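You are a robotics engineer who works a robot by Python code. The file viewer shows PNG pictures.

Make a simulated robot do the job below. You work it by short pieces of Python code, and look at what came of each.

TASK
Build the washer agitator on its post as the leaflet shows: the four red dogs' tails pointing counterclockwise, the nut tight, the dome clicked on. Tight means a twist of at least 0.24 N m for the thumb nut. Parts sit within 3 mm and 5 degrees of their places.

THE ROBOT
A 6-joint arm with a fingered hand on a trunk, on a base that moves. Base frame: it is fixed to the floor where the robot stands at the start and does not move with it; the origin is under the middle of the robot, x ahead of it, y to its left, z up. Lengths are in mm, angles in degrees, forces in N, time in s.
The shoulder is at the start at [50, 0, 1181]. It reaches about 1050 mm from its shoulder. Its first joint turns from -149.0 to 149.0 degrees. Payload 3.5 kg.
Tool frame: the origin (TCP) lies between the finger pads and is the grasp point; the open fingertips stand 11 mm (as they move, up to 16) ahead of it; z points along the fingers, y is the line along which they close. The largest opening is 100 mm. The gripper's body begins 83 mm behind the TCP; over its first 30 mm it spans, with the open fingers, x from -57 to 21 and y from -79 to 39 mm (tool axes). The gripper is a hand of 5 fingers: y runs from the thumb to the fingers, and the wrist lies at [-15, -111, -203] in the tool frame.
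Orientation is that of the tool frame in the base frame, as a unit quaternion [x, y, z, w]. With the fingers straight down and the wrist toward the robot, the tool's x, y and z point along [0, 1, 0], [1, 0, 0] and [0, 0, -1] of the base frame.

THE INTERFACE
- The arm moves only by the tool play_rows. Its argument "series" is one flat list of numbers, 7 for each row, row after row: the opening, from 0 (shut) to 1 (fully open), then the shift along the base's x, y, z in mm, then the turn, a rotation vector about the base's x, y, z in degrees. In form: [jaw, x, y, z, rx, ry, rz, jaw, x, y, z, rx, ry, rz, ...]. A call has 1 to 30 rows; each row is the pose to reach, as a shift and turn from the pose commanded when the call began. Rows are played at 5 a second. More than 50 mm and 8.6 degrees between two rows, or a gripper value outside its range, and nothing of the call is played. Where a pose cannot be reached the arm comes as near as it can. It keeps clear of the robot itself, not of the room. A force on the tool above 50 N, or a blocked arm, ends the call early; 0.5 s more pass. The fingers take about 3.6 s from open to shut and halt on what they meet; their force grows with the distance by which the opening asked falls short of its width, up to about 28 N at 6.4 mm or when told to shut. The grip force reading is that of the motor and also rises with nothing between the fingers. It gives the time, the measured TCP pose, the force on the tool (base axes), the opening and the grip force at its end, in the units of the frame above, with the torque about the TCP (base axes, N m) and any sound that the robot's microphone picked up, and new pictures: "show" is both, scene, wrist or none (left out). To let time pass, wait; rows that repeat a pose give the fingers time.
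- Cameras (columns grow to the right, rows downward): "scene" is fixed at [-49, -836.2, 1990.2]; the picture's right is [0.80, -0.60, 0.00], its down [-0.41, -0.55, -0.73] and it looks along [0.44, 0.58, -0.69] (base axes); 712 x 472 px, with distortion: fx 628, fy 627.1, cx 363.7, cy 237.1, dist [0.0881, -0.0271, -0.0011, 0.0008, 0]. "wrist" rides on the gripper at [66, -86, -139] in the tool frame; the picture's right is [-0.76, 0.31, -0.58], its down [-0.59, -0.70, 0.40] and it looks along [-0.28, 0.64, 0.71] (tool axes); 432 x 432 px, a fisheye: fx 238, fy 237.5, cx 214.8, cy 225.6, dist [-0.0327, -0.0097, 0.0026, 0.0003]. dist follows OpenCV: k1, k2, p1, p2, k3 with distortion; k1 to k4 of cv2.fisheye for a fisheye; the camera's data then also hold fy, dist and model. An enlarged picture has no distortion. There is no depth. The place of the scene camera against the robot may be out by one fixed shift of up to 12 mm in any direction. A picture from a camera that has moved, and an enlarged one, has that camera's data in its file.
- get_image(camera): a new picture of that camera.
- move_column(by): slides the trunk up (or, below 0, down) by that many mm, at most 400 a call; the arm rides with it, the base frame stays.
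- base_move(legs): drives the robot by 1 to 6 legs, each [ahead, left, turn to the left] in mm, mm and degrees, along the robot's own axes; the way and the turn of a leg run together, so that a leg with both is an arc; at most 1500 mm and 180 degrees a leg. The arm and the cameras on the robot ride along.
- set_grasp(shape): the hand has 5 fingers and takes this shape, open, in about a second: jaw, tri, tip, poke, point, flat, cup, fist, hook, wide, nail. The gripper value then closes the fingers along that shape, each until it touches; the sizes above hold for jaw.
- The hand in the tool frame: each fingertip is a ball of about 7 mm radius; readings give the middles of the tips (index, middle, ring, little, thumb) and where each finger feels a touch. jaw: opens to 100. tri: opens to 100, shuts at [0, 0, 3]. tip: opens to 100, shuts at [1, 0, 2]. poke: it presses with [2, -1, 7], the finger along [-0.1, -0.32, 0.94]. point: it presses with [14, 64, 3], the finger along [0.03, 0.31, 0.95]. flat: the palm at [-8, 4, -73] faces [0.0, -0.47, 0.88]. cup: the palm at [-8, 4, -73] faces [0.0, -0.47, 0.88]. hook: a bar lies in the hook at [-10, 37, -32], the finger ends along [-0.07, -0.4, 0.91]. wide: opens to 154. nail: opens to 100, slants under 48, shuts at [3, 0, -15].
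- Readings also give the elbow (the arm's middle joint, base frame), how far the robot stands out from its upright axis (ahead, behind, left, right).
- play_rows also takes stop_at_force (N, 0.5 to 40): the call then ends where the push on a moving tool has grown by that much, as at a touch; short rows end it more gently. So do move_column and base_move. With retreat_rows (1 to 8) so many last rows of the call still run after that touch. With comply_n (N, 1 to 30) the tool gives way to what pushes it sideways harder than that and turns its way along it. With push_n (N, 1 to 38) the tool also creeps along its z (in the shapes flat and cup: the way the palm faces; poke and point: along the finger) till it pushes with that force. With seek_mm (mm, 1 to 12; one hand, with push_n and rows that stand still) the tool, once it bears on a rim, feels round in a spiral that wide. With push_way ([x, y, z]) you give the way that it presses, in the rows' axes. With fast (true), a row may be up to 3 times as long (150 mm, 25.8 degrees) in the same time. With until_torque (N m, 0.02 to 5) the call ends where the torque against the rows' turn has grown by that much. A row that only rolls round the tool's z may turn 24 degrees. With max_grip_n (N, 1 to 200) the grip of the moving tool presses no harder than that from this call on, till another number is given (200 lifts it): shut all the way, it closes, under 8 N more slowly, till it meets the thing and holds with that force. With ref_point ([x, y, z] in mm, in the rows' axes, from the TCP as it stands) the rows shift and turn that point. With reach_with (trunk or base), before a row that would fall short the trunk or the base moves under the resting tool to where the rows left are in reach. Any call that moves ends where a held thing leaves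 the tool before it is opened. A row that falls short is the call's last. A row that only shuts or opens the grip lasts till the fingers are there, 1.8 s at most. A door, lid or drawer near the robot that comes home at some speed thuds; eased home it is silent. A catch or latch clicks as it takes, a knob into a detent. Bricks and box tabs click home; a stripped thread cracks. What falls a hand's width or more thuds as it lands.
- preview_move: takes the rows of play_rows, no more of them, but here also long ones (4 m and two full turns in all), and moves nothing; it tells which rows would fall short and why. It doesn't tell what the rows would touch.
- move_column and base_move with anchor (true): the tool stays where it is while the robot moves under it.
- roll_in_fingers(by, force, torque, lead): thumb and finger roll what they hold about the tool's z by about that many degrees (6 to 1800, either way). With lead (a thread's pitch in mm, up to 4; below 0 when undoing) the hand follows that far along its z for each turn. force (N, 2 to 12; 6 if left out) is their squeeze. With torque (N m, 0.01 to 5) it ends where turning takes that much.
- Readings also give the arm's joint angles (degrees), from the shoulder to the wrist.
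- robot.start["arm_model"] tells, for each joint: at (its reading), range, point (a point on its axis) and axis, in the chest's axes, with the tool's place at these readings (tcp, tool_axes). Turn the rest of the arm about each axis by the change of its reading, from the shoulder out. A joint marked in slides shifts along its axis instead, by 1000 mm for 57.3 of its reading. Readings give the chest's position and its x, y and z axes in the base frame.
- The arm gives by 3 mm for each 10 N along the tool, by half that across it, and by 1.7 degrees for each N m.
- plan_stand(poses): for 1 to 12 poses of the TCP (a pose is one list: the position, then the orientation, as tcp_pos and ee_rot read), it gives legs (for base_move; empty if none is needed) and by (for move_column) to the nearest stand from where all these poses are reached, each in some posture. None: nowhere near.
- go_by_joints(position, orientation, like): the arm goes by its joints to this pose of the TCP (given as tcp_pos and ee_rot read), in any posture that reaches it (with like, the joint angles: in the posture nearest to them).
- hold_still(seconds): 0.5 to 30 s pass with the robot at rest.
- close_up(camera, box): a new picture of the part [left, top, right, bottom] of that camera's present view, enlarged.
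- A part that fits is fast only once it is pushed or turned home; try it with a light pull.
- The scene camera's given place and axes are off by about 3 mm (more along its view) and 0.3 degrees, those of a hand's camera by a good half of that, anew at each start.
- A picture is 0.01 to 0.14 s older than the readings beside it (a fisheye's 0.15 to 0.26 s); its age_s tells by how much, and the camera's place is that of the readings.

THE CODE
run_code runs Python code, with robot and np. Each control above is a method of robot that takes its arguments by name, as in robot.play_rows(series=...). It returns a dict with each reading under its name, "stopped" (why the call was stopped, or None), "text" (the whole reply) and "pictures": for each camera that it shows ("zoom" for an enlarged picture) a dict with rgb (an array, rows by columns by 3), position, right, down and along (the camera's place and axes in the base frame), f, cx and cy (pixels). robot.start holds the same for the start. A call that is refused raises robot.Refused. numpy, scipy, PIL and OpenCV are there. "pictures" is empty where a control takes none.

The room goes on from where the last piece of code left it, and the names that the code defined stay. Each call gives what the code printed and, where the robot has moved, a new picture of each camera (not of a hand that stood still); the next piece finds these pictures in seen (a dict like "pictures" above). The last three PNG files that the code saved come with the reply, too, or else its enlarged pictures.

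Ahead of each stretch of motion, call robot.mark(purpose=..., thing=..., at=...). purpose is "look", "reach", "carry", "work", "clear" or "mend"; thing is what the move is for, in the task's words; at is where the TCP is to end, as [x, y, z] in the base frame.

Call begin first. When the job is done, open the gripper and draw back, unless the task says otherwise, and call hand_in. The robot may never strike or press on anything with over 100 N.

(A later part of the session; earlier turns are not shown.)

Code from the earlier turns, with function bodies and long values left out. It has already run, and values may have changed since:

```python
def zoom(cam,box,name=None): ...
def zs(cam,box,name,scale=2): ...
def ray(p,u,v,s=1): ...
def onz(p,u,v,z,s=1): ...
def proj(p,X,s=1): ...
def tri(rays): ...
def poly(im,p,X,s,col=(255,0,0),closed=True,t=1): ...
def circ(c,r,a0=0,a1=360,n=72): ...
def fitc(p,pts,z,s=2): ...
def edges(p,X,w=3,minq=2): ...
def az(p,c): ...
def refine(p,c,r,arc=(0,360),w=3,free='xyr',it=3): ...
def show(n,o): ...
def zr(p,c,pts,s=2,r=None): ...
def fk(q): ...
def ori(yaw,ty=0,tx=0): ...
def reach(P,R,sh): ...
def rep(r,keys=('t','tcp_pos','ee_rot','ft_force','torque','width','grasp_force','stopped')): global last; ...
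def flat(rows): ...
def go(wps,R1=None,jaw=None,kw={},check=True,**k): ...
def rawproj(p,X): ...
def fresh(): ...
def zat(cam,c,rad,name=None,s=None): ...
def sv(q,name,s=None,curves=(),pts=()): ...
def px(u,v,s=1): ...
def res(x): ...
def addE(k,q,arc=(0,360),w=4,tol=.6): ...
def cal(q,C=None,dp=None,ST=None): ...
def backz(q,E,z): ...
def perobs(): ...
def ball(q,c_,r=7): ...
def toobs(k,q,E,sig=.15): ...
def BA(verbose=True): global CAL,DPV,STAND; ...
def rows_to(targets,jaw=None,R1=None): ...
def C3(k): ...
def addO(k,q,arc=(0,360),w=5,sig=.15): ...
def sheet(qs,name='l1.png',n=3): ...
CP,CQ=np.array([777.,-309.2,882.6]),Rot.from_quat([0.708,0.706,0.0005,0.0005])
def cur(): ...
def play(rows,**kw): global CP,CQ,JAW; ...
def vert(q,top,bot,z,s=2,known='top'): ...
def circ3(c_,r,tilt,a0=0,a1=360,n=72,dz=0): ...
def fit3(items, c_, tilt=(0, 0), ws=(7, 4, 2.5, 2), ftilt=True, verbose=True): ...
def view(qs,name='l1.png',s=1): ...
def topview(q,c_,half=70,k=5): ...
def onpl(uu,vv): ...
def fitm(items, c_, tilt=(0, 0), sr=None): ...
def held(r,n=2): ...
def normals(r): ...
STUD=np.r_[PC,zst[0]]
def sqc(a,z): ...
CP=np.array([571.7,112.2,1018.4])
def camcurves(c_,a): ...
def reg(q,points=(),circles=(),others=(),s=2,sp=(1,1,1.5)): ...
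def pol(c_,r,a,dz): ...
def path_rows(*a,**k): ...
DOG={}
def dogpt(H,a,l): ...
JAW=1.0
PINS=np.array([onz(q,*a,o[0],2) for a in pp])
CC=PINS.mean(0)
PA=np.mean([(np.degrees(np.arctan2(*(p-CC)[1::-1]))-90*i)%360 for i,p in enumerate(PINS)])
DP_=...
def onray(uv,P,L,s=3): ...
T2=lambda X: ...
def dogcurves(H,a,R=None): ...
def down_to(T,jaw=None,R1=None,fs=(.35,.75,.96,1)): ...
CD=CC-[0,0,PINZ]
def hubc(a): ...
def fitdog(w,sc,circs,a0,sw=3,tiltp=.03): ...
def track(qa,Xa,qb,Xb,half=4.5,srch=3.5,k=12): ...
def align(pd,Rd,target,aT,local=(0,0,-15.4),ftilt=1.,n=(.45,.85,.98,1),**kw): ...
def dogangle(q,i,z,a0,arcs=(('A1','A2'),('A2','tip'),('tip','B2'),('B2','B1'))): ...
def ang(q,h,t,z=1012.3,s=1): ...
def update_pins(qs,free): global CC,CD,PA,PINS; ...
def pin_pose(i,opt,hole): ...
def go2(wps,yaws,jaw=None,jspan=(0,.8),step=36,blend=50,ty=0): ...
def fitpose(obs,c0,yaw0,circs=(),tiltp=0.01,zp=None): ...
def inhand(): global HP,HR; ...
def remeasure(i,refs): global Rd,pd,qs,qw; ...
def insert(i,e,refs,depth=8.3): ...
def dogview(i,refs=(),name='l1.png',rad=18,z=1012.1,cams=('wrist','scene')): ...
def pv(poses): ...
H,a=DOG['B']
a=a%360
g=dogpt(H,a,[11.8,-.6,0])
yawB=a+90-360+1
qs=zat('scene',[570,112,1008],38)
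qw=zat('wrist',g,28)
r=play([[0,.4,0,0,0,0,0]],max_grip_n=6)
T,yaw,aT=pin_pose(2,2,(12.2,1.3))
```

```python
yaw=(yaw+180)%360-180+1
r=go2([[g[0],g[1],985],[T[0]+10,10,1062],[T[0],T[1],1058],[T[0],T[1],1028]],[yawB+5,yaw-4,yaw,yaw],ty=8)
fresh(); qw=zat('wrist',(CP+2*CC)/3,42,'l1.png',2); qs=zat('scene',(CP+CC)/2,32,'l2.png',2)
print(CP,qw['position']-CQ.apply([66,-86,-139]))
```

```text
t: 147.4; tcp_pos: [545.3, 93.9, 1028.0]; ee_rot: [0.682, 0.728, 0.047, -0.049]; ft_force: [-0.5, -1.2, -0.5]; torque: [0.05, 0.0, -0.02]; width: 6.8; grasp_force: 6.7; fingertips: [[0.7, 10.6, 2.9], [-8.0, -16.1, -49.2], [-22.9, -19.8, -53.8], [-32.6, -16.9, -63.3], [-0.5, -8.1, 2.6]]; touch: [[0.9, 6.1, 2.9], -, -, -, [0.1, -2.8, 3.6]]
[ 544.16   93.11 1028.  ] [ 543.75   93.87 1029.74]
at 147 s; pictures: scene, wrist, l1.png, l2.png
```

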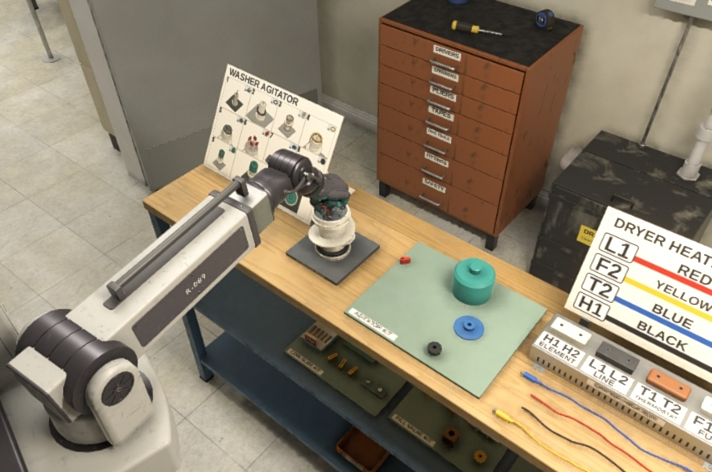

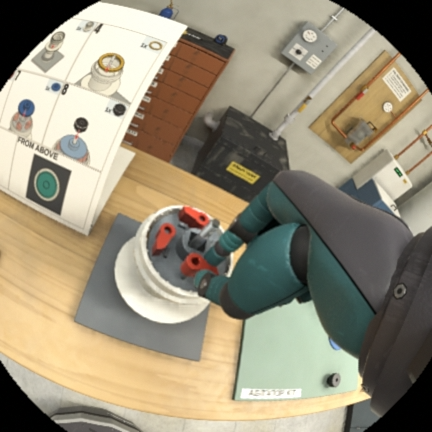

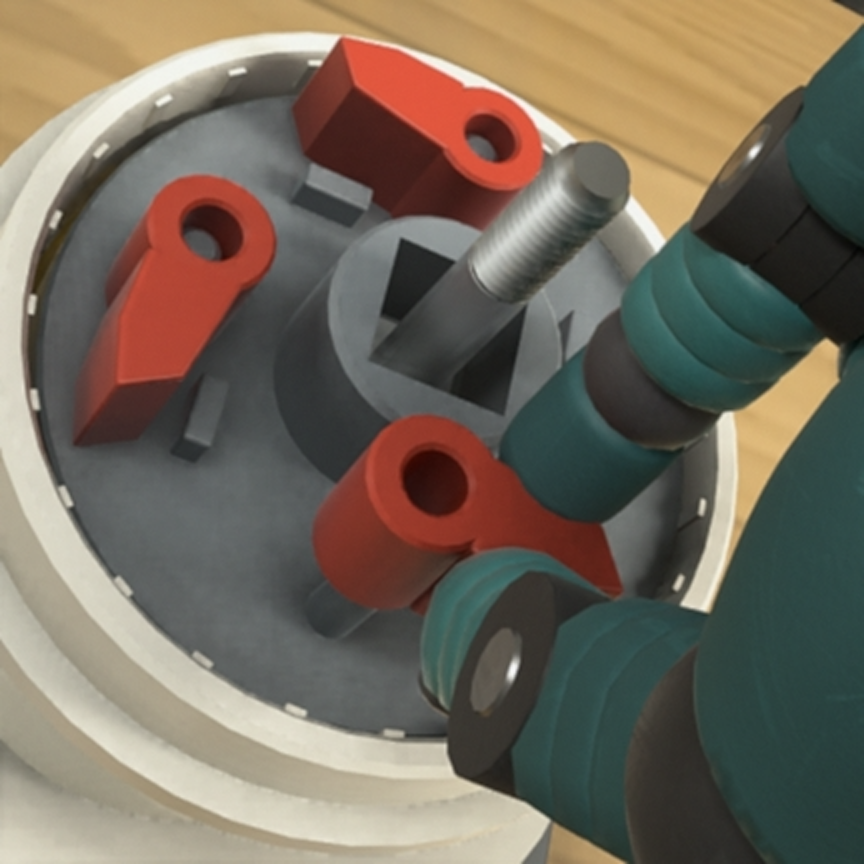

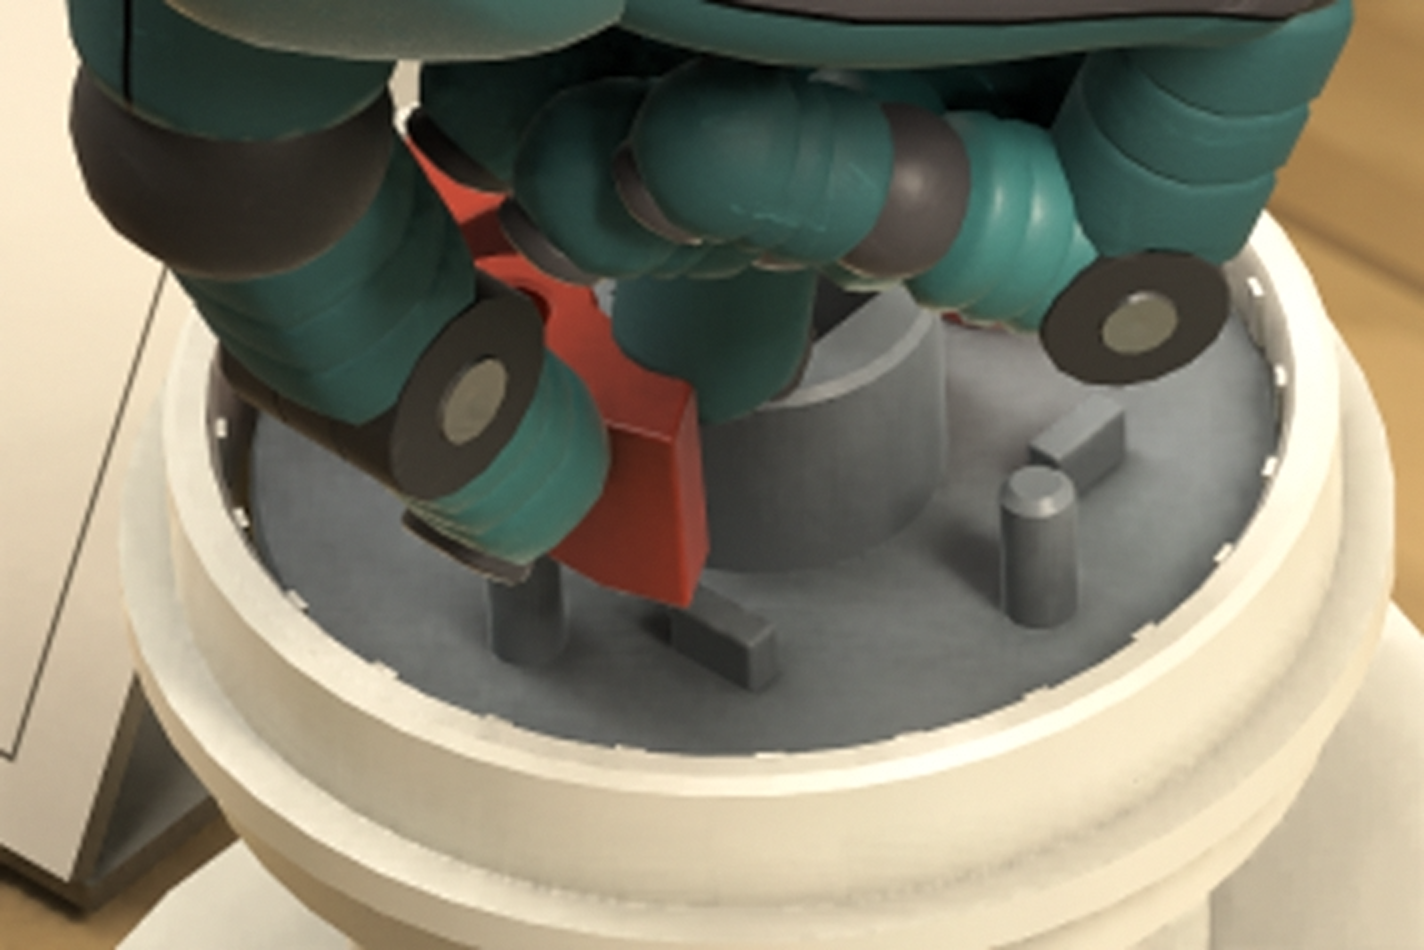

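```python
def dtop(i): return np.r_[PINS[i][:2],1012.1]
tcp=reg(qw,[(STUD,(602,171)),(hubc(45),(400,238)),(hubc(135),(369,360)),(hubc(225),(504,416)),(dtop(0),(490,137)),(dtop(1),(212,231))])
obs=[(qw,2,DP_[k],uv) for k,uv in {'hole':(435,480),'A1':(472,542),'B1':(494,457),'B2':(602,526),'tip':(622,594)}.items()]+[(qs,2,DP_[k],uv) for k,uv in {'tip':(671,441),'B2':(693,386),'tipb':(689,607),'B2b':(709,551)}.items()]
pd,Rd=fitpose(obs,PINS[2]+[0,0,20],aT,[(qw,2,6.6,-15.4,[(313,540),(326,579),(355,602),(390,609)])],.02); print(pd+Rd.apply([0,0,-15.4])-PINS[2],aT)
qw['cv']=dogcurves(pd,0,Rd); qs['cv']=dogcurves(pd,0,Rd); view([qw,qs])
```

```text
reg shift [-0.6   1.53 -1.73] tcp [ 543.15   95.41 1028.02] rms 0.12 max 0.4
pos [ 546.12  107.67 1026.32] tilt [-3.46  0.77] yaw 271.85 rms 0.16 max 0.44
[1.4  1.65 2.22] 272.6664479181748
at 147 s; pictures: l1.png
```

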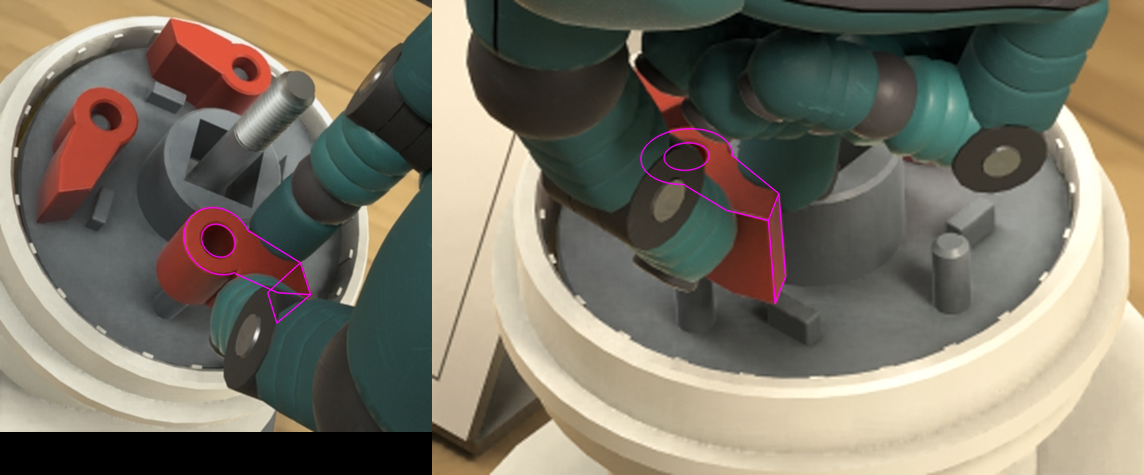

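```python
inhand()
align(pd,Rd,PINS[2]+[0,.2,1.8],aT,ftilt=.9,n=(.5,.9,.99,1))
refs=[STUD,hubc(45),hubc(135),dtop(0),dtop(1)]
e=remeasure(2,refs)
```

```text
shift [-1.39 -2.38 -1.2 ] turn [ 3.11 -0.67  0.81]
t: 148.8; tcp_pos: [543.2, 91.9, 1026.4]; ee_rot: [0.677, 0.73, 0.07, -0.064]; ft_force: [-0.2, 0.5, 0.1]; torque: [0.01, 0.0, -0.02]; width: 6.8; grasp_force: 6.3; fingertips: [[0.7, 10.6, 2.9], [-8.0, -16.1, -49.2], [-22.9, -19.8, -53.8], [-32.6, -16.9, -63.3], [-0.5, -8.1, 2.6]]; touch: [[1.5, 5.9, 3.3], -, -, -, [1.4, -2.9, 2.8]]
refs 5
reg shift [ 1.18  1.39 -2.54] tcp [ 542.72   93.35 1026.92] rms 0.06 max 0.13
bottom-pin [0.21 0.92 1.29] yaw,tilts [-87.45   0.35  -0.21]
at 149 s; pictures: scene, wrist, l1.png
```

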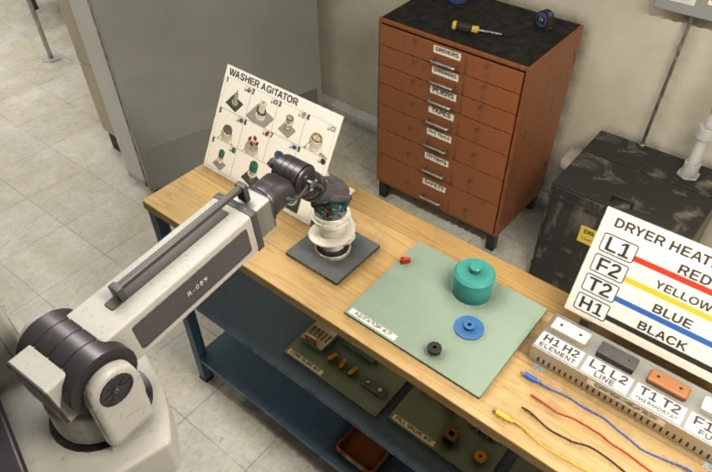

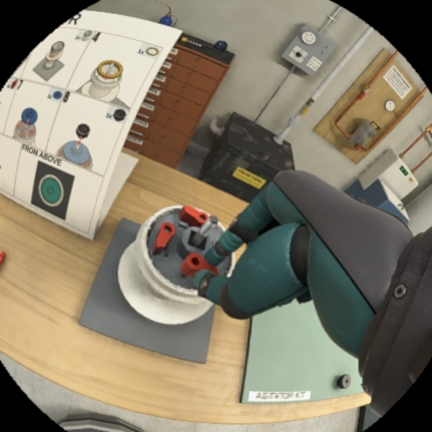

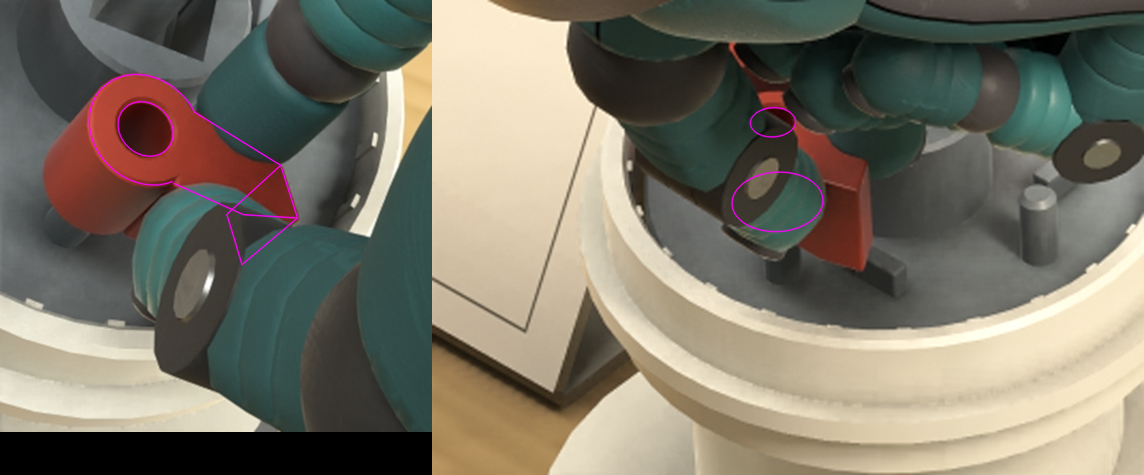

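```python
X=pd+Rd.apply(DP_['tip']); print(onz(cal(qs),858-432,194,X[2])-X)
D=e[2]+8.8
r=play([[JAW,-e[0]*.8,-e[1]*.8,-D*f,0,0,0] for f in (.03,.15,.32,.55,.78,.96,1)],stop_at_force=2.5)
e=remeasure(2,refs)
```

```text
[-0.12 -0.67 -0.  ]
t: 150.5; tcp_pos: [541.9, 90.8, 1016.4]; ee_rot: [0.677, 0.73, 0.07, -0.064]; ft_force: [-0.2, 0.2, 0.8]; torque: [0.03, 0.01, -0.01]; width: 6.8; grasp_force: 6.3; fingertips: [[0.7, 10.6, 2.9], [-8.0, -16.1, -49.2], [-22.9, -19.8, -53.8], [-32.6, -16.9, -63.3], [0.9, -7.3, 2.3]]; touch: [[1.0, 6.1, 3.4], -, -, -, [0.9, -3.3, 3.3]]
refs 5
reg shift [ 0.64  0.55 -1.37] tcp [ 542.65   91.46 1016.8 ] rms 0.09 max 0.23
bottom-pin [ 0.11 -1.07 -8.85] yaw,tilts [-87.52   0.36  -0.26]
at 151 s; pictures: scene, wrist, l1.png
```

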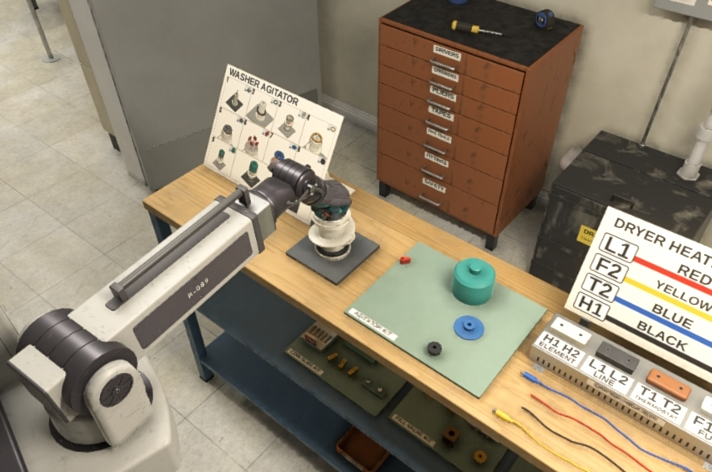

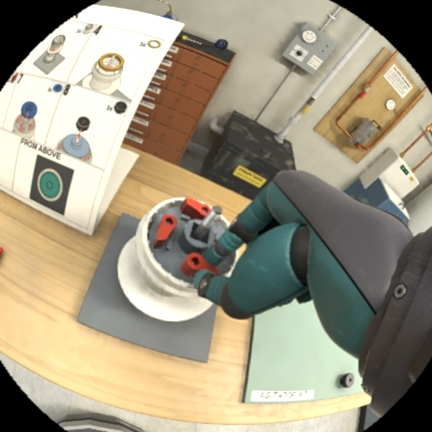

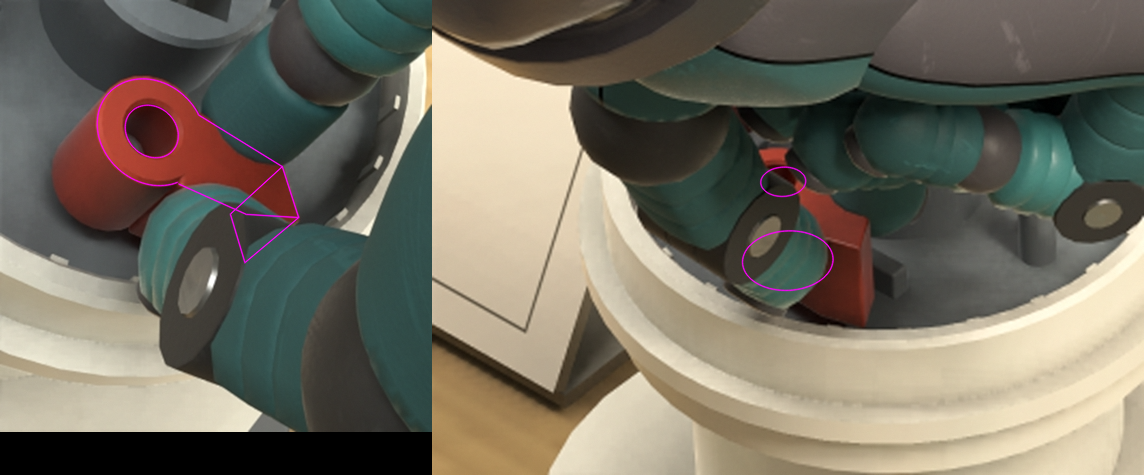

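```python
robot.mark(purpose='clear',thing='red dog 3',at=[542,88,1060])
r=play([[JAW,0,.5,-1.5,0,0,0],[.125,0,.5,-1.5,0,0,0]])
dogview(2,refs)
```

```text
t: 152.0; tcp_pos: [541.8, 91.5, 1015.4]; ee_rot: [0.677, 0.73, 0.07, -0.064]; ft_force: [0.1, 0.2, 0.0]; torque: [0.01, 0.0, -0.01]; width: 11.4; grasp_force: 0.0; fingertips: [[1.3, 14.1, 3.3], [-8.3, -14.8, -41.9], [-22.8, -18.8, -46.6], [-32.3, -16.5, -55.2], [0.0, -13.2, 2.6]]
reg shift [ 0.52 -0.19 -2.64] tcp [ 542.71   92.41 1015.34] rms 0.03 max 0.06
at 152 s; pictures: scene, wrist, l1.png
```

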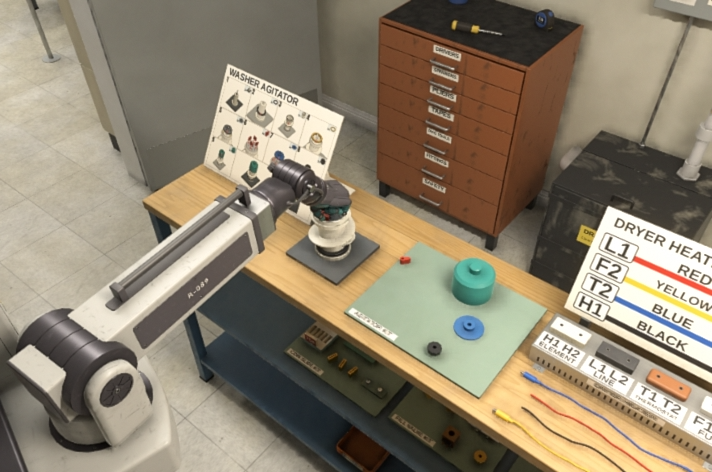

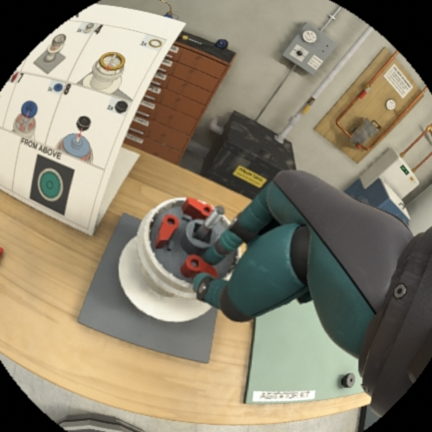

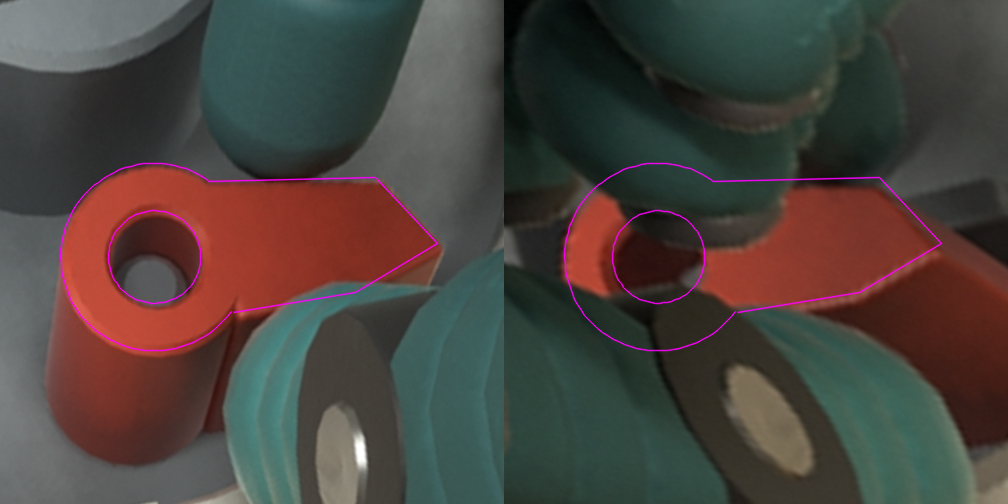

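```python
H,a=DOG['D']; g=dogpt(H,a,[11.5,1.6,0]); yawD=a-88
robot.mark(purpose='reach',thing='red dog 4',at=[g[0],g[1],886.5])
r=go2([[CP[0],CP[1]-2,1050],[575,30,1065],[g[0],g[1],990],[g[0],g[1],902]],[3,-25,-100,yawD],jaw=.16,jspan=(.3,.6),step=22,blend=40)
fresh(); qw=zat('wrist',g,28); qs=zat('scene',g,25); qw['cv']=dogcurves(H,a); qs['cv']=dogcurves(H,a); view([qw,qs]); print(CP,qw['position']-CQ.apply([66,-86,-139]))
```

```text
t: 157.9; tcp_pos: [690.4, -38.4, 903.4]; ee_rot: [0.956, -0.295, 0.004, 0.004]; ft_force: [-0.4, -0.1, 0.2]; torque: [-0.04, 0.01, -0.03]; width: 15.9; grasp_force: 0.0; fingertips: [[1.1, 15.0, 3.2], [-8.2, -12.0, -32.0], [-24.0, -16.0, -40.6], [-32.7, -15.8, -49.0], [0.1, -15.6, 2.9]]
[689.53 -37.48 902.35] [688.86 -35.48 903.15]
at 158 s; pictures: scene, wrist, l1.png
```

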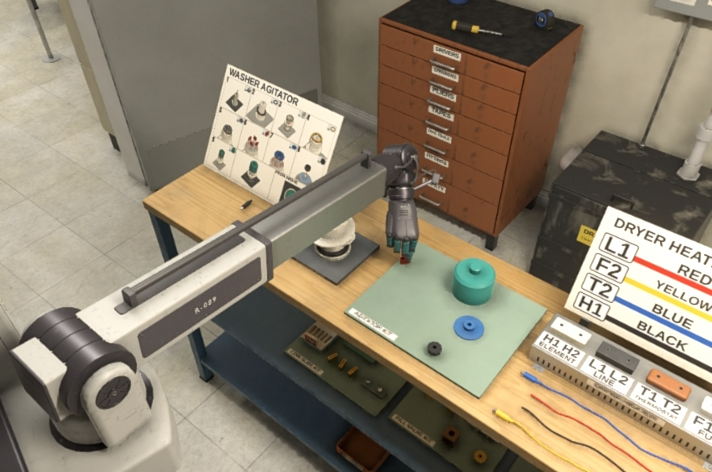

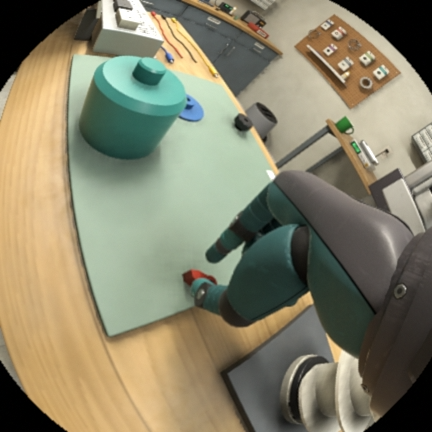

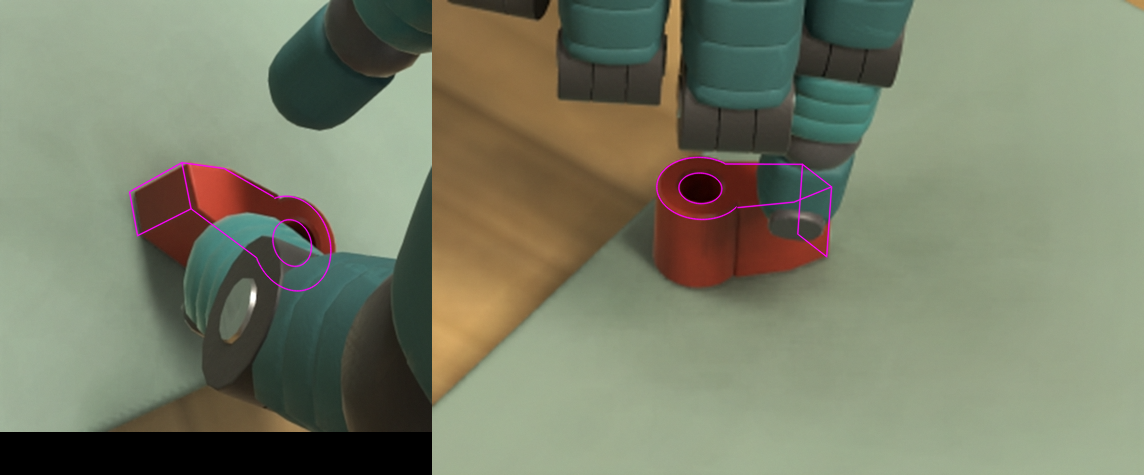

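```python
g=dogpt(H,a,[10.8,1.6,0])
r=down_to([g[0],g[1],886.4])
fresh(); qw=zat('wrist',g,28); qs=zat('scene',g,25); qw['cv']=dogcurves(H,a); qs['cv']=dogcurves(H,a); view([qw,qs]); print(CP,qw['position']-CQ.apply([66,-86,-139]))
```

```text
t: 159.0; tcp_pos: [690.0, -36.8, 886.2]; ee_rot: [0.956, -0.294, 0.003, 0.004]; ft_force: [0.6, -0.2, -0.7]; torque: [0.02, 0.02, 0.01]; width: 15.9; grasp_force: 0.0; fingertips: [[1.1, 15.0, 3.2], [-8.2, -12.0, -32.0], [-24.0, -16.0, -40.6], [-32.7, -15.8, -49.0], [0.1, -15.6, 2.9]]
[689.   -36.77 886.35] [688.25 -35.7  886.86]
at 159 s; pictures: scene, wrist, l1.png
```

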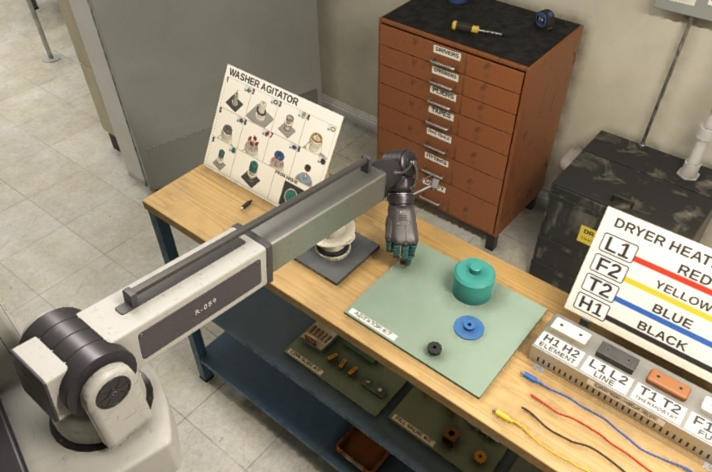

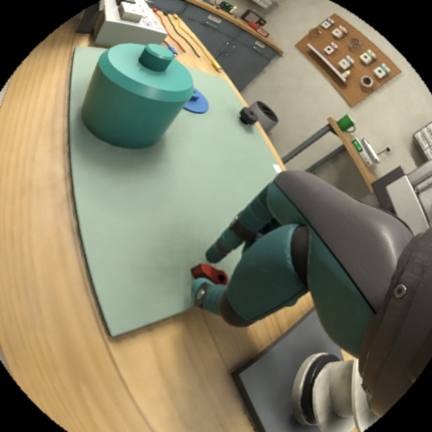

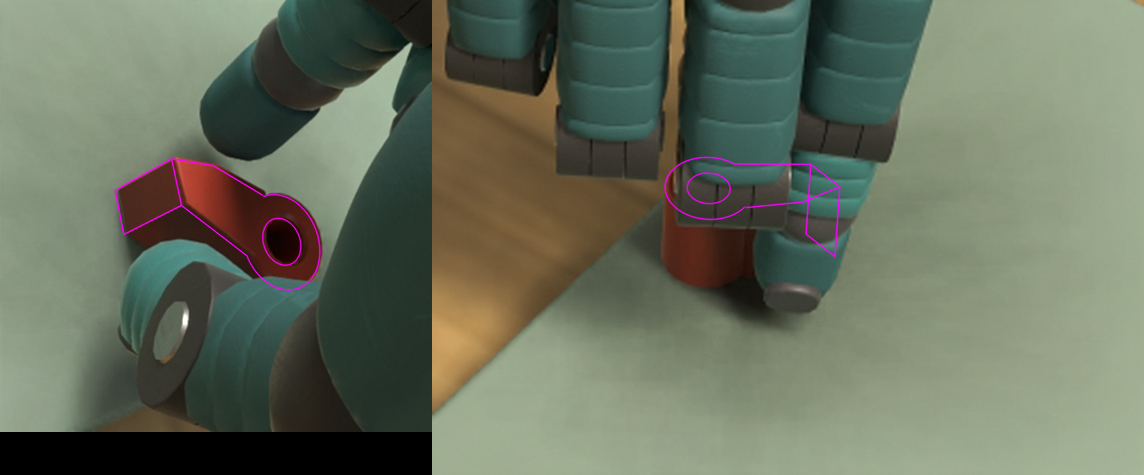

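```python
r=play([[0,0,0,0,0,0,0]],max_grip_n=6.5)
T,yaw,aT=pin_pose(3,1,(-10.3,3.8)); yaw=(yaw+180)%360-180
if held(r):
    robot.mark(purpose='carry',thing='red dog 4',at=[T[0],T[1],1015])
    r=go2([[g[0],g[1],985],[T[0]+25,T[1]-30,1078],[T[0],T[1],1076],[T[0],T[1],1029]],[-112,yaw,yaw,yaw],step=30)
    fresh(); qw=zat('wrist',(CP+2*CC)/3,42,'l1.png',2); qz=zat('wrist',CP+CQ.apply([-2,3,4]),20,'l3.png',2); qs=zat('scene',(CP+CC)/2,32,'l2.png',1)
    print(CP,qw['position']-CQ.apply([66,-86,-139]))
```

```text
t: 160.7; tcp_pos: [690.0, -36.9, 886.4]; ee_rot: [0.956, -0.294, 0.003, 0.004]; ft_force: [0.4, -0.1, -0.5]; mean force: [-0.04, -0.13, 0.01]; torque: [-0.01, 0.0, 0.02]; width: 6.7; grasp_force: 6.8; fingertips: [[1.4, 11.4, 3.2], [-9.1, -12.7, -36.0], [-22.5, -17.6, -45.8], [-30.6, -17.9, -55.6], [-0.4, -8.4, 3.3]]; touch: [[0.5, 7.3, 1.7], -, -, -, [-0.2, -1.7, 2.9]]
t: 163.8; tcp_pos: [586.7, 89.8, 1029.7]; ee_rot: [1.0, 0.019, -0.002, 0.0]; ft_force: [-0.1, -0.7, -0.9]; torque: [-0.01, -0.04, -0.03]; width: 5.6; grasp_force: 6.6; fingertips: [[1.4, 11.4, 3.2], [-7.7, -17.1, -48.6], [-22.6, -19.2, -55.0], [-31.8, -16.8, -63.0], [-0.4, -8.4, 3.3]]; touch: [[0.3, 7.1, 3.2], -, -, -, [0.0, -1.7, 3.2]]
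[ 587.26   89.73 1029.17] [ 586.35   89.34 1030.36]
at 164 s; pictures: scene, wrist, l1.png, l3.png, l2.png
```

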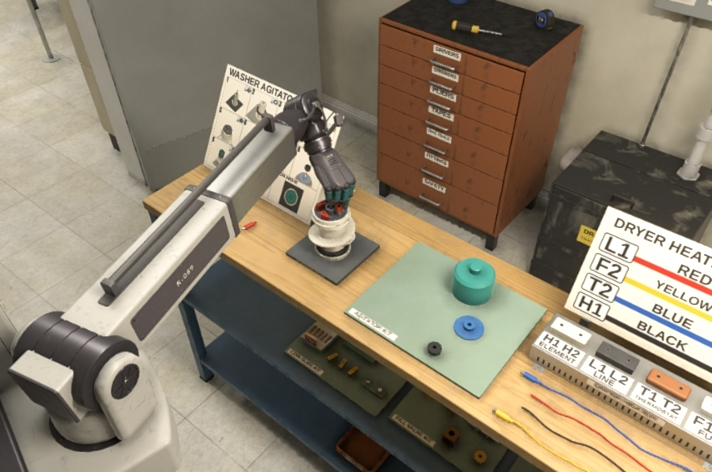

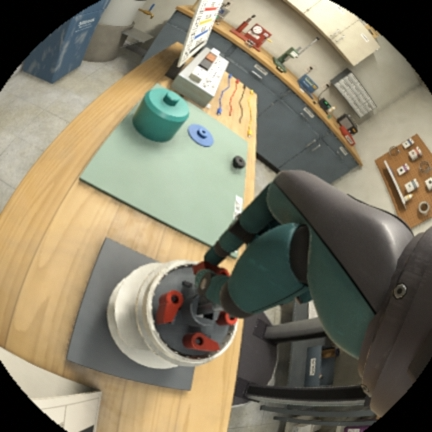

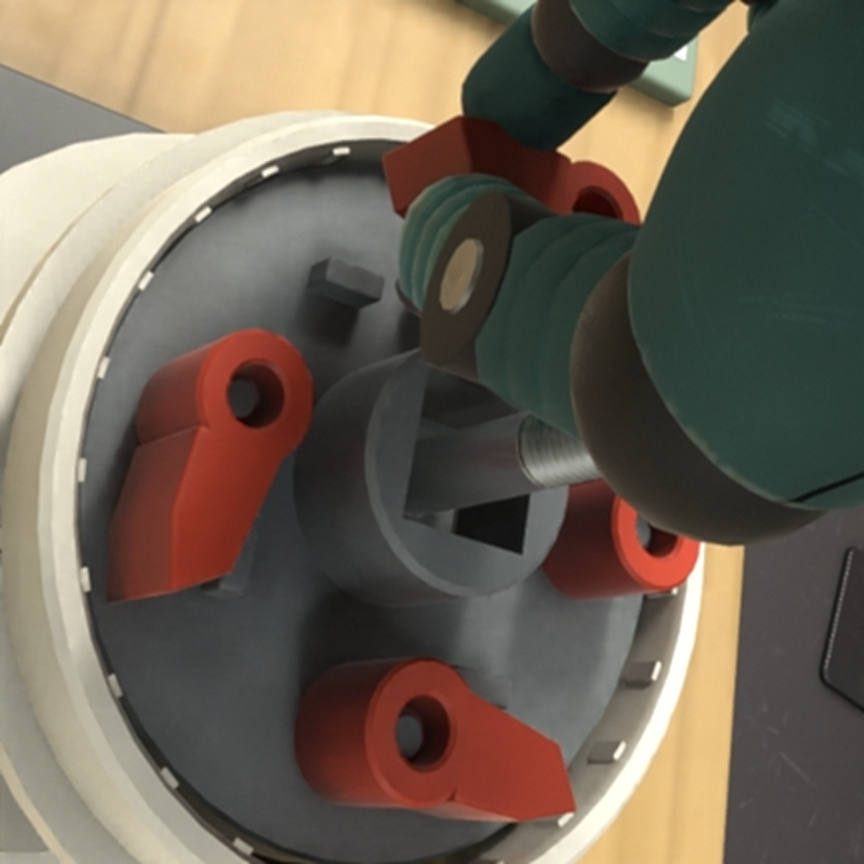

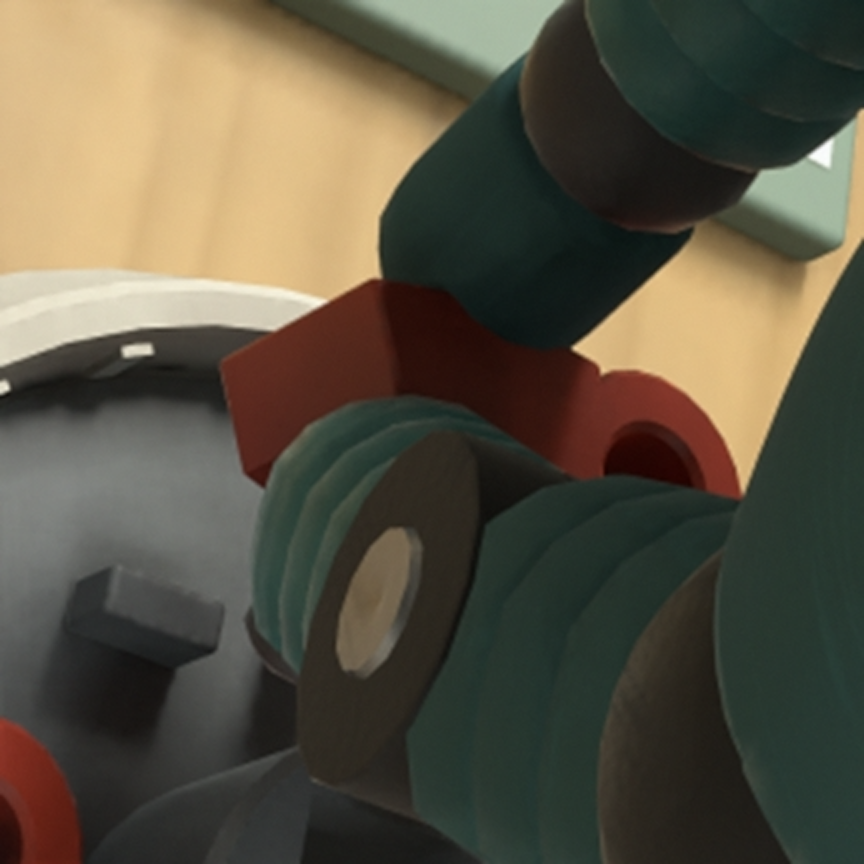

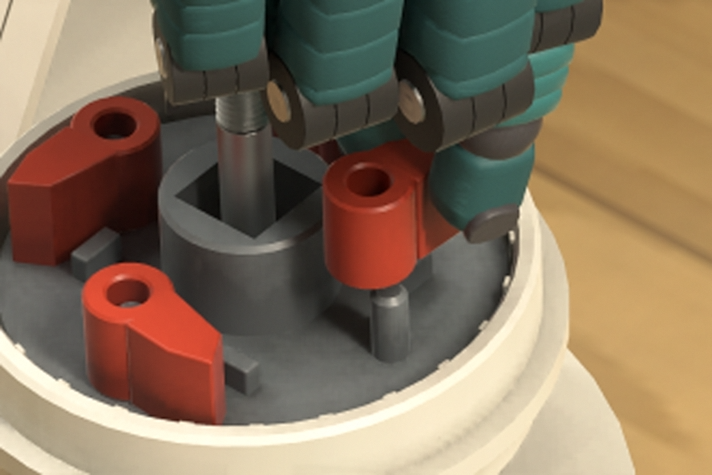

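```python
print('pin now',onz(cal(qs),389,293,PINS[3][2])-PINS[3])
tcp=reg(qw,[(hubc(45),(402,517)),(hubc(135),(525,556)),(hubc(315),(427,367)),(dtop(0),(256,394)),(dtop(1),(423,733))],others=[qz])
obs=[(qz,2,DP_[k],uv) for k,uv in {'tip':(379,278),'B2':(402,392),'tipb':(218,364),'B2b':(244,473),'A1':(602,373)}.items()]+[(qs,1,DP_['hole'],(367,181))]
cs=[(qz,2,3.4,0,[(603,465),(615,433),(645,421),(680,437),(702,475)]),(qz,2,6.6,0,[(635,369),(685,391),(724,443),(740,490)]),(qs,1,6.7,-15.4,[(327,263),(342,282),(372,290),(402,281),(416,262)])]
pd,Rd=fitpose(obs,PINS[3]+[0,0,20],aT,cs,.02); e=pd+Rd.apply([0,0,-15.4])-PINS[3]; print(e,aT)
if np.linalg.norm(e[:2])<4.5 and e[2]>2:
    inhand(); align(pd,Rd,PINS[3]+[0,0,1.8],aT,ftilt=.7,n=(.5,.9,.99,1))
    refs=[hubc(45),hubc(135),dtop(0),dtop(1)]; e=remeasure(3,refs)
```

```text
pin now [-0.69 -0.69  0.  ]
reg shift [ 1.57  2.52 -0.96] tcp [ 587.92   91.86 1029.4 ] rms 0.21 max 0.45
pos [ 575.81   87.09 1029.27] tilt [ 2.92 -0.19] yaw 360.63 rms 0.2 max 0.52
[-1.43  2.34  5.16] 362.6664479181748
shift [ 1.37 -1.39 -3.46] turn [-2.05  0.09  2.04]
t: 164.9; tcp_pos: [587.8, 89.2, 1025.8]; ee_rot: [0.999, 0.035, -0.002, 0.016]; ft_force: [0.0, 0.0, 0.1]; torque: [0.04, -0.02, 0.0]; width: 5.6; grasp_force: 6.6; fingertips: [[1.4, 11.4, 3.2], [-7.7, -17.1, -48.6], [-22.6, -19.2, -55.0], [-31.8, -16.8, -63.0], [-0.4, -8.4, 3.3]]; touch: [[2.0, 7.2, 3.6], -, -, -, [0.8, -2.6, 3.1]]
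refs 4
reg shift [ 0.8   0.63 -1.91] tcp [ 589.42   89.94 1023.56] rms 0.02 max 0.03
bottom-pin [-0.23  0.12 -0.73] yaw,tilts [ 2.36 -0.04  1.05]
at 165 s; pictures: scene, wrist, l1.png
```

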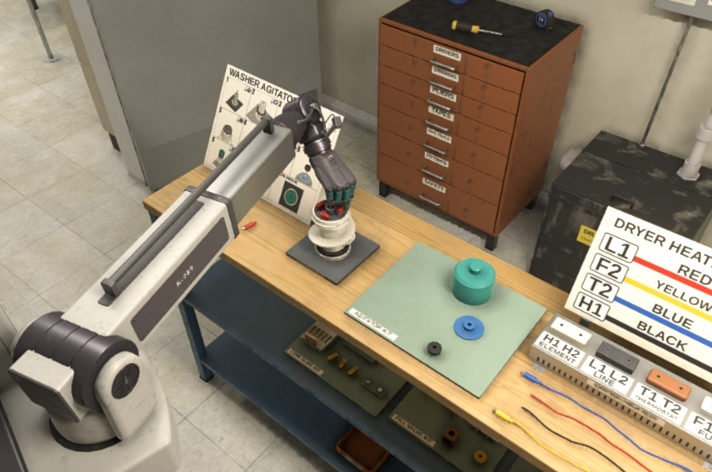

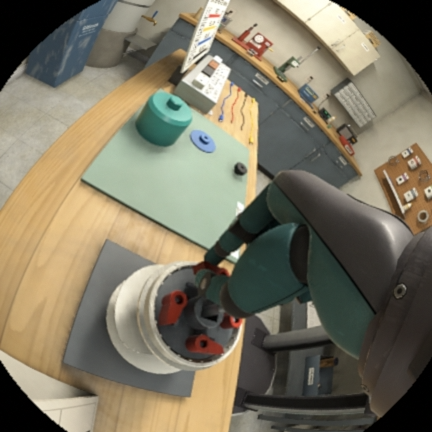

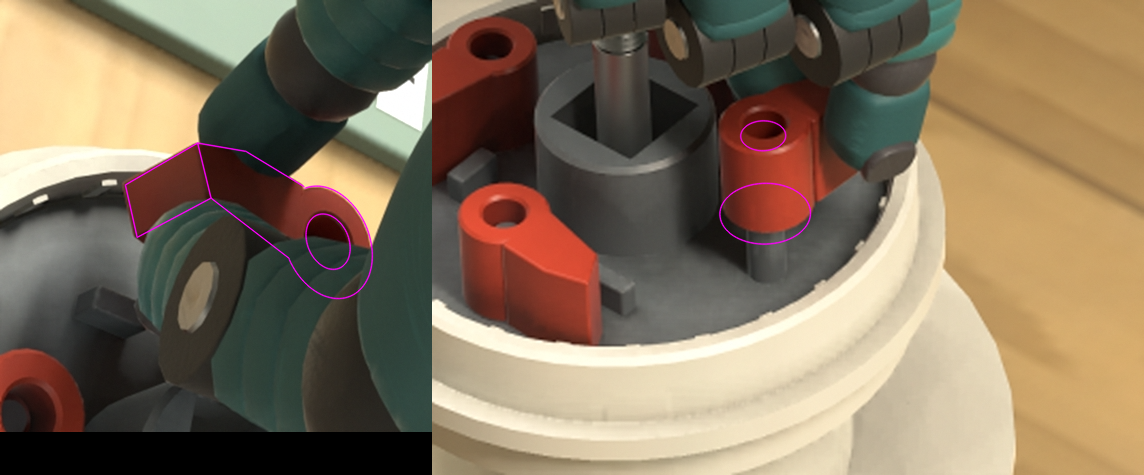

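```python
q=cal(qs); f=onz(q,766-432,283,CD[2]); print('pin foot',f[:2]+2.7*np.array([.56,.83])-PINS[3][:2]); X=onz(q,763-432,122,PINS[3][2]+15.4+1.6); print('hole',X-PINS[3])
D=1.5+8.5
r=play([[JAW,.1,-.2,-D*f,0,0,0] for f in (.03,.15,.32,.55,.78,.96,1)],stop_at_force=2.5)
e=remeasure(3,refs)
```

```text
pin foot [-0.43  0.2 ]
hole [ 0.01 -0.   17.  ]
t: 166.5; tcp_pos: [588.5, 88.1, 1015.3]; ee_rot: [0.999, 0.035, -0.002, 0.016]; ft_force: [-0.2, 0.9, 0.5]; torque: [-0.02, 0.03, -0.02]; width: 5.0; grasp_force: 7.1; fingertips: [[1.4, 11.4, 3.2], [-8.1, -15.2, -49.1], [-22.6, -19.2, -55.0], [-31.8, -16.8, -63.0], [0.7, -8.3, 3.3]]; touch: [[0.7, 7.1, 3.2], -, -, -, [-0.8, -1.9, 3.3]]
refs 2
reg shift [ 2.83  1.01 -1.39] tcp [ 589.89   89.14 1015.63] rms 0.2 max 0.29
bottom-pin [ 0.44 -0.75 -8.7 ] yaw,tilts [ 2.36 -0.09  1.06]
at 167 s; pictures: scene, wrist, l1.png
```

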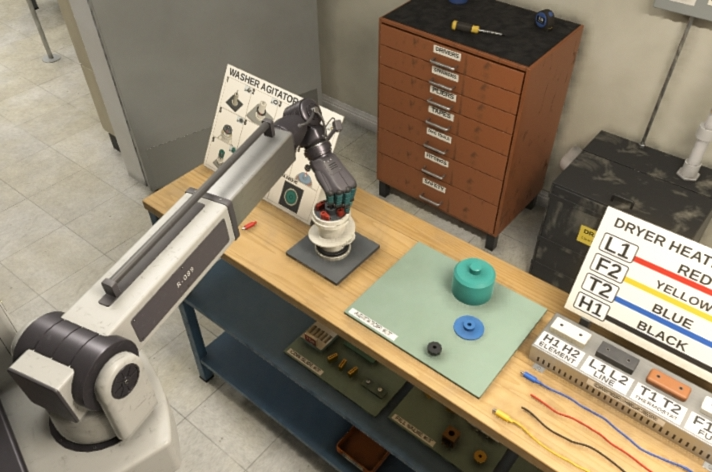

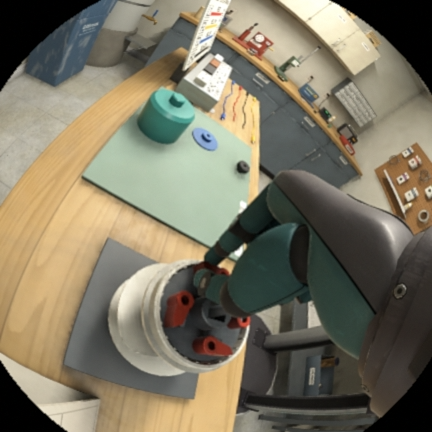

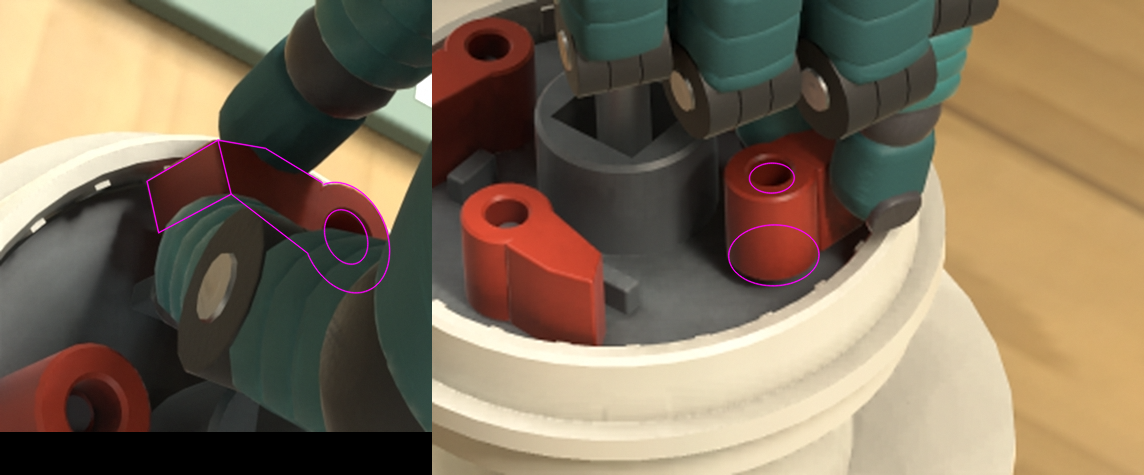

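```python
print(CP,CQ.as_quat(),JAW)
```

```text
[ 588.52   88.29 1015.62] [ 1.    0.04 -0.    0.02] 0.0
at 167 s; pictures: none, as the robot has not moved
```

```python
robot.mark(purpose='clear',thing='red dog',at=[float(CP[0]),float(CP[1]),float(CP[2]+16)])
r=play([[.12,0,0,0,0,0,0]])
d=CQ.apply([1.5,.5,0])
r=play([[.12,d[0]*.6,d[1]*.6,7,0,0,0],[.12,d[0],d[1],14,0,0,0],[.12,d[0],d[1],16,0,0,0]])
dogview(3,refs)
```

```text
t: 167.8; tcp_pos: [588.9, 88.5, 1015.3]; ee_rot: [0.999, 0.035, -0.002, 0.016]; ft_force: [0.2, -0.4, -0.1]; mean force: [-0.04, -0.23, -0.04]; torque: [0.03, -0.01, -0.01]; width: 16.0; grasp_force: 0.1; fingertips: [[1.4, 13.9, 3.0], [-7.8, -14.5, -42.9], [-23.5, -19.1, -49.0], [-32.3, -17.4, -56.2], [0.7, -13.5, 3.1]]
t: 168.9; tcp_pos: [590.2, 87.1, 1032.2]; ee_rot: [0.999, 0.035, -0.002, 0.016]; ft_force: [0.0, 0.4, 0.7]; torque: [-0.03, -0.02, -0.01]; width: 13.4; grasp_force: 0.0; fingertips: [[0.9, 13.0, 3.3], [-8.0, -12.5, -33.8], [-22.6, -16.6, -41.2], [-32.7, -17.1, -48.8], [0.7, -13.5, 3.1]]
reg shift [ 1.48  0.89 -1.7 ] tcp [ 590.56   88.47 1030.64] rms 0.03 max 0.05
at 169 s; pictures: scene, wrist, l1.png
```

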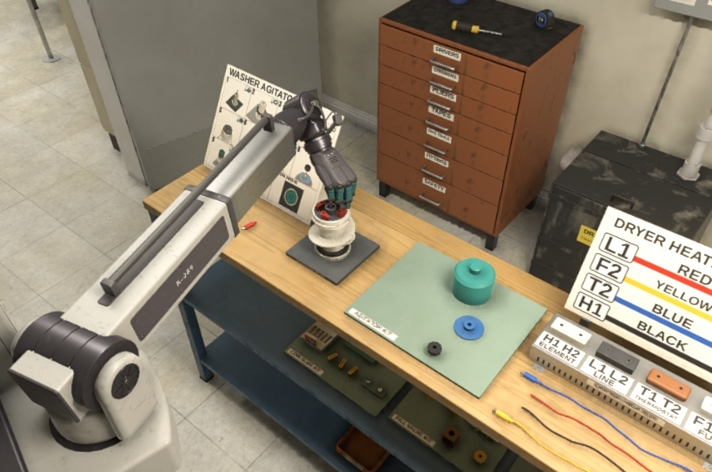

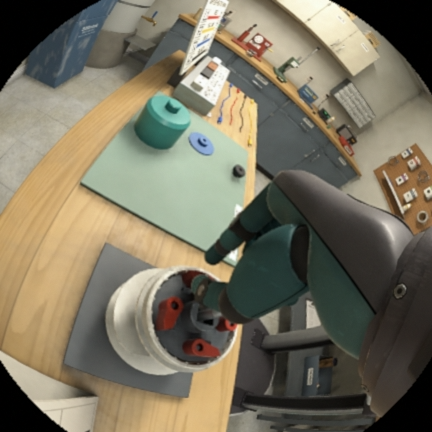

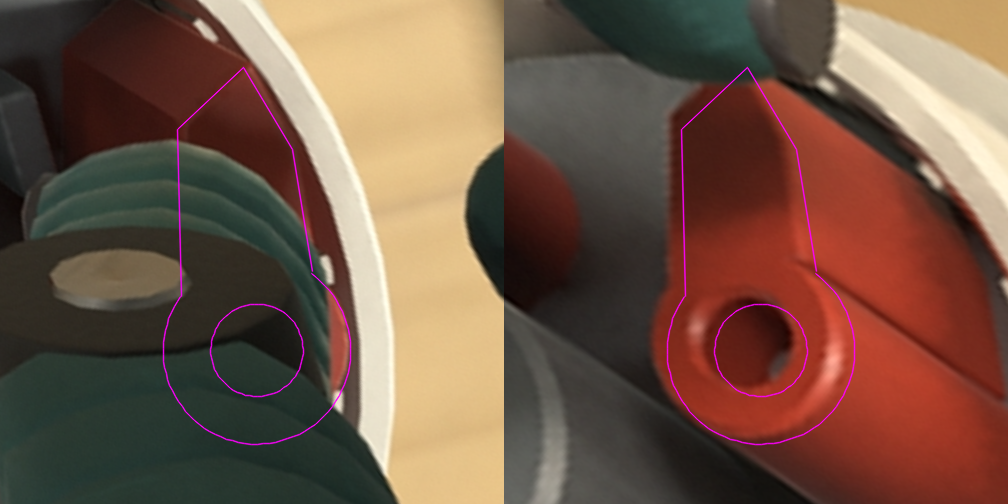

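```python
fresh()
q=zat('scene',[570,112,1008],55)
cv=[]
for i in range(4): cv+=dogcurves(dtop(i),PA+78.5+90*i)[:3]
sv(cal(q),'a.png',2,cv)
q2=zat('wrist',[570,112,1008],55,'b.png',2)
print(PINS,PA)
```

```text
[[ 596.85  118.31 1008.73]
 [ 564.08  137.87 1008.73]
 [ 544.51  105.1  1008.73]
 [ 577.29   85.53 1008.73]] 14.166447918174802
at 169 s; pictures: a.png, b.png
```

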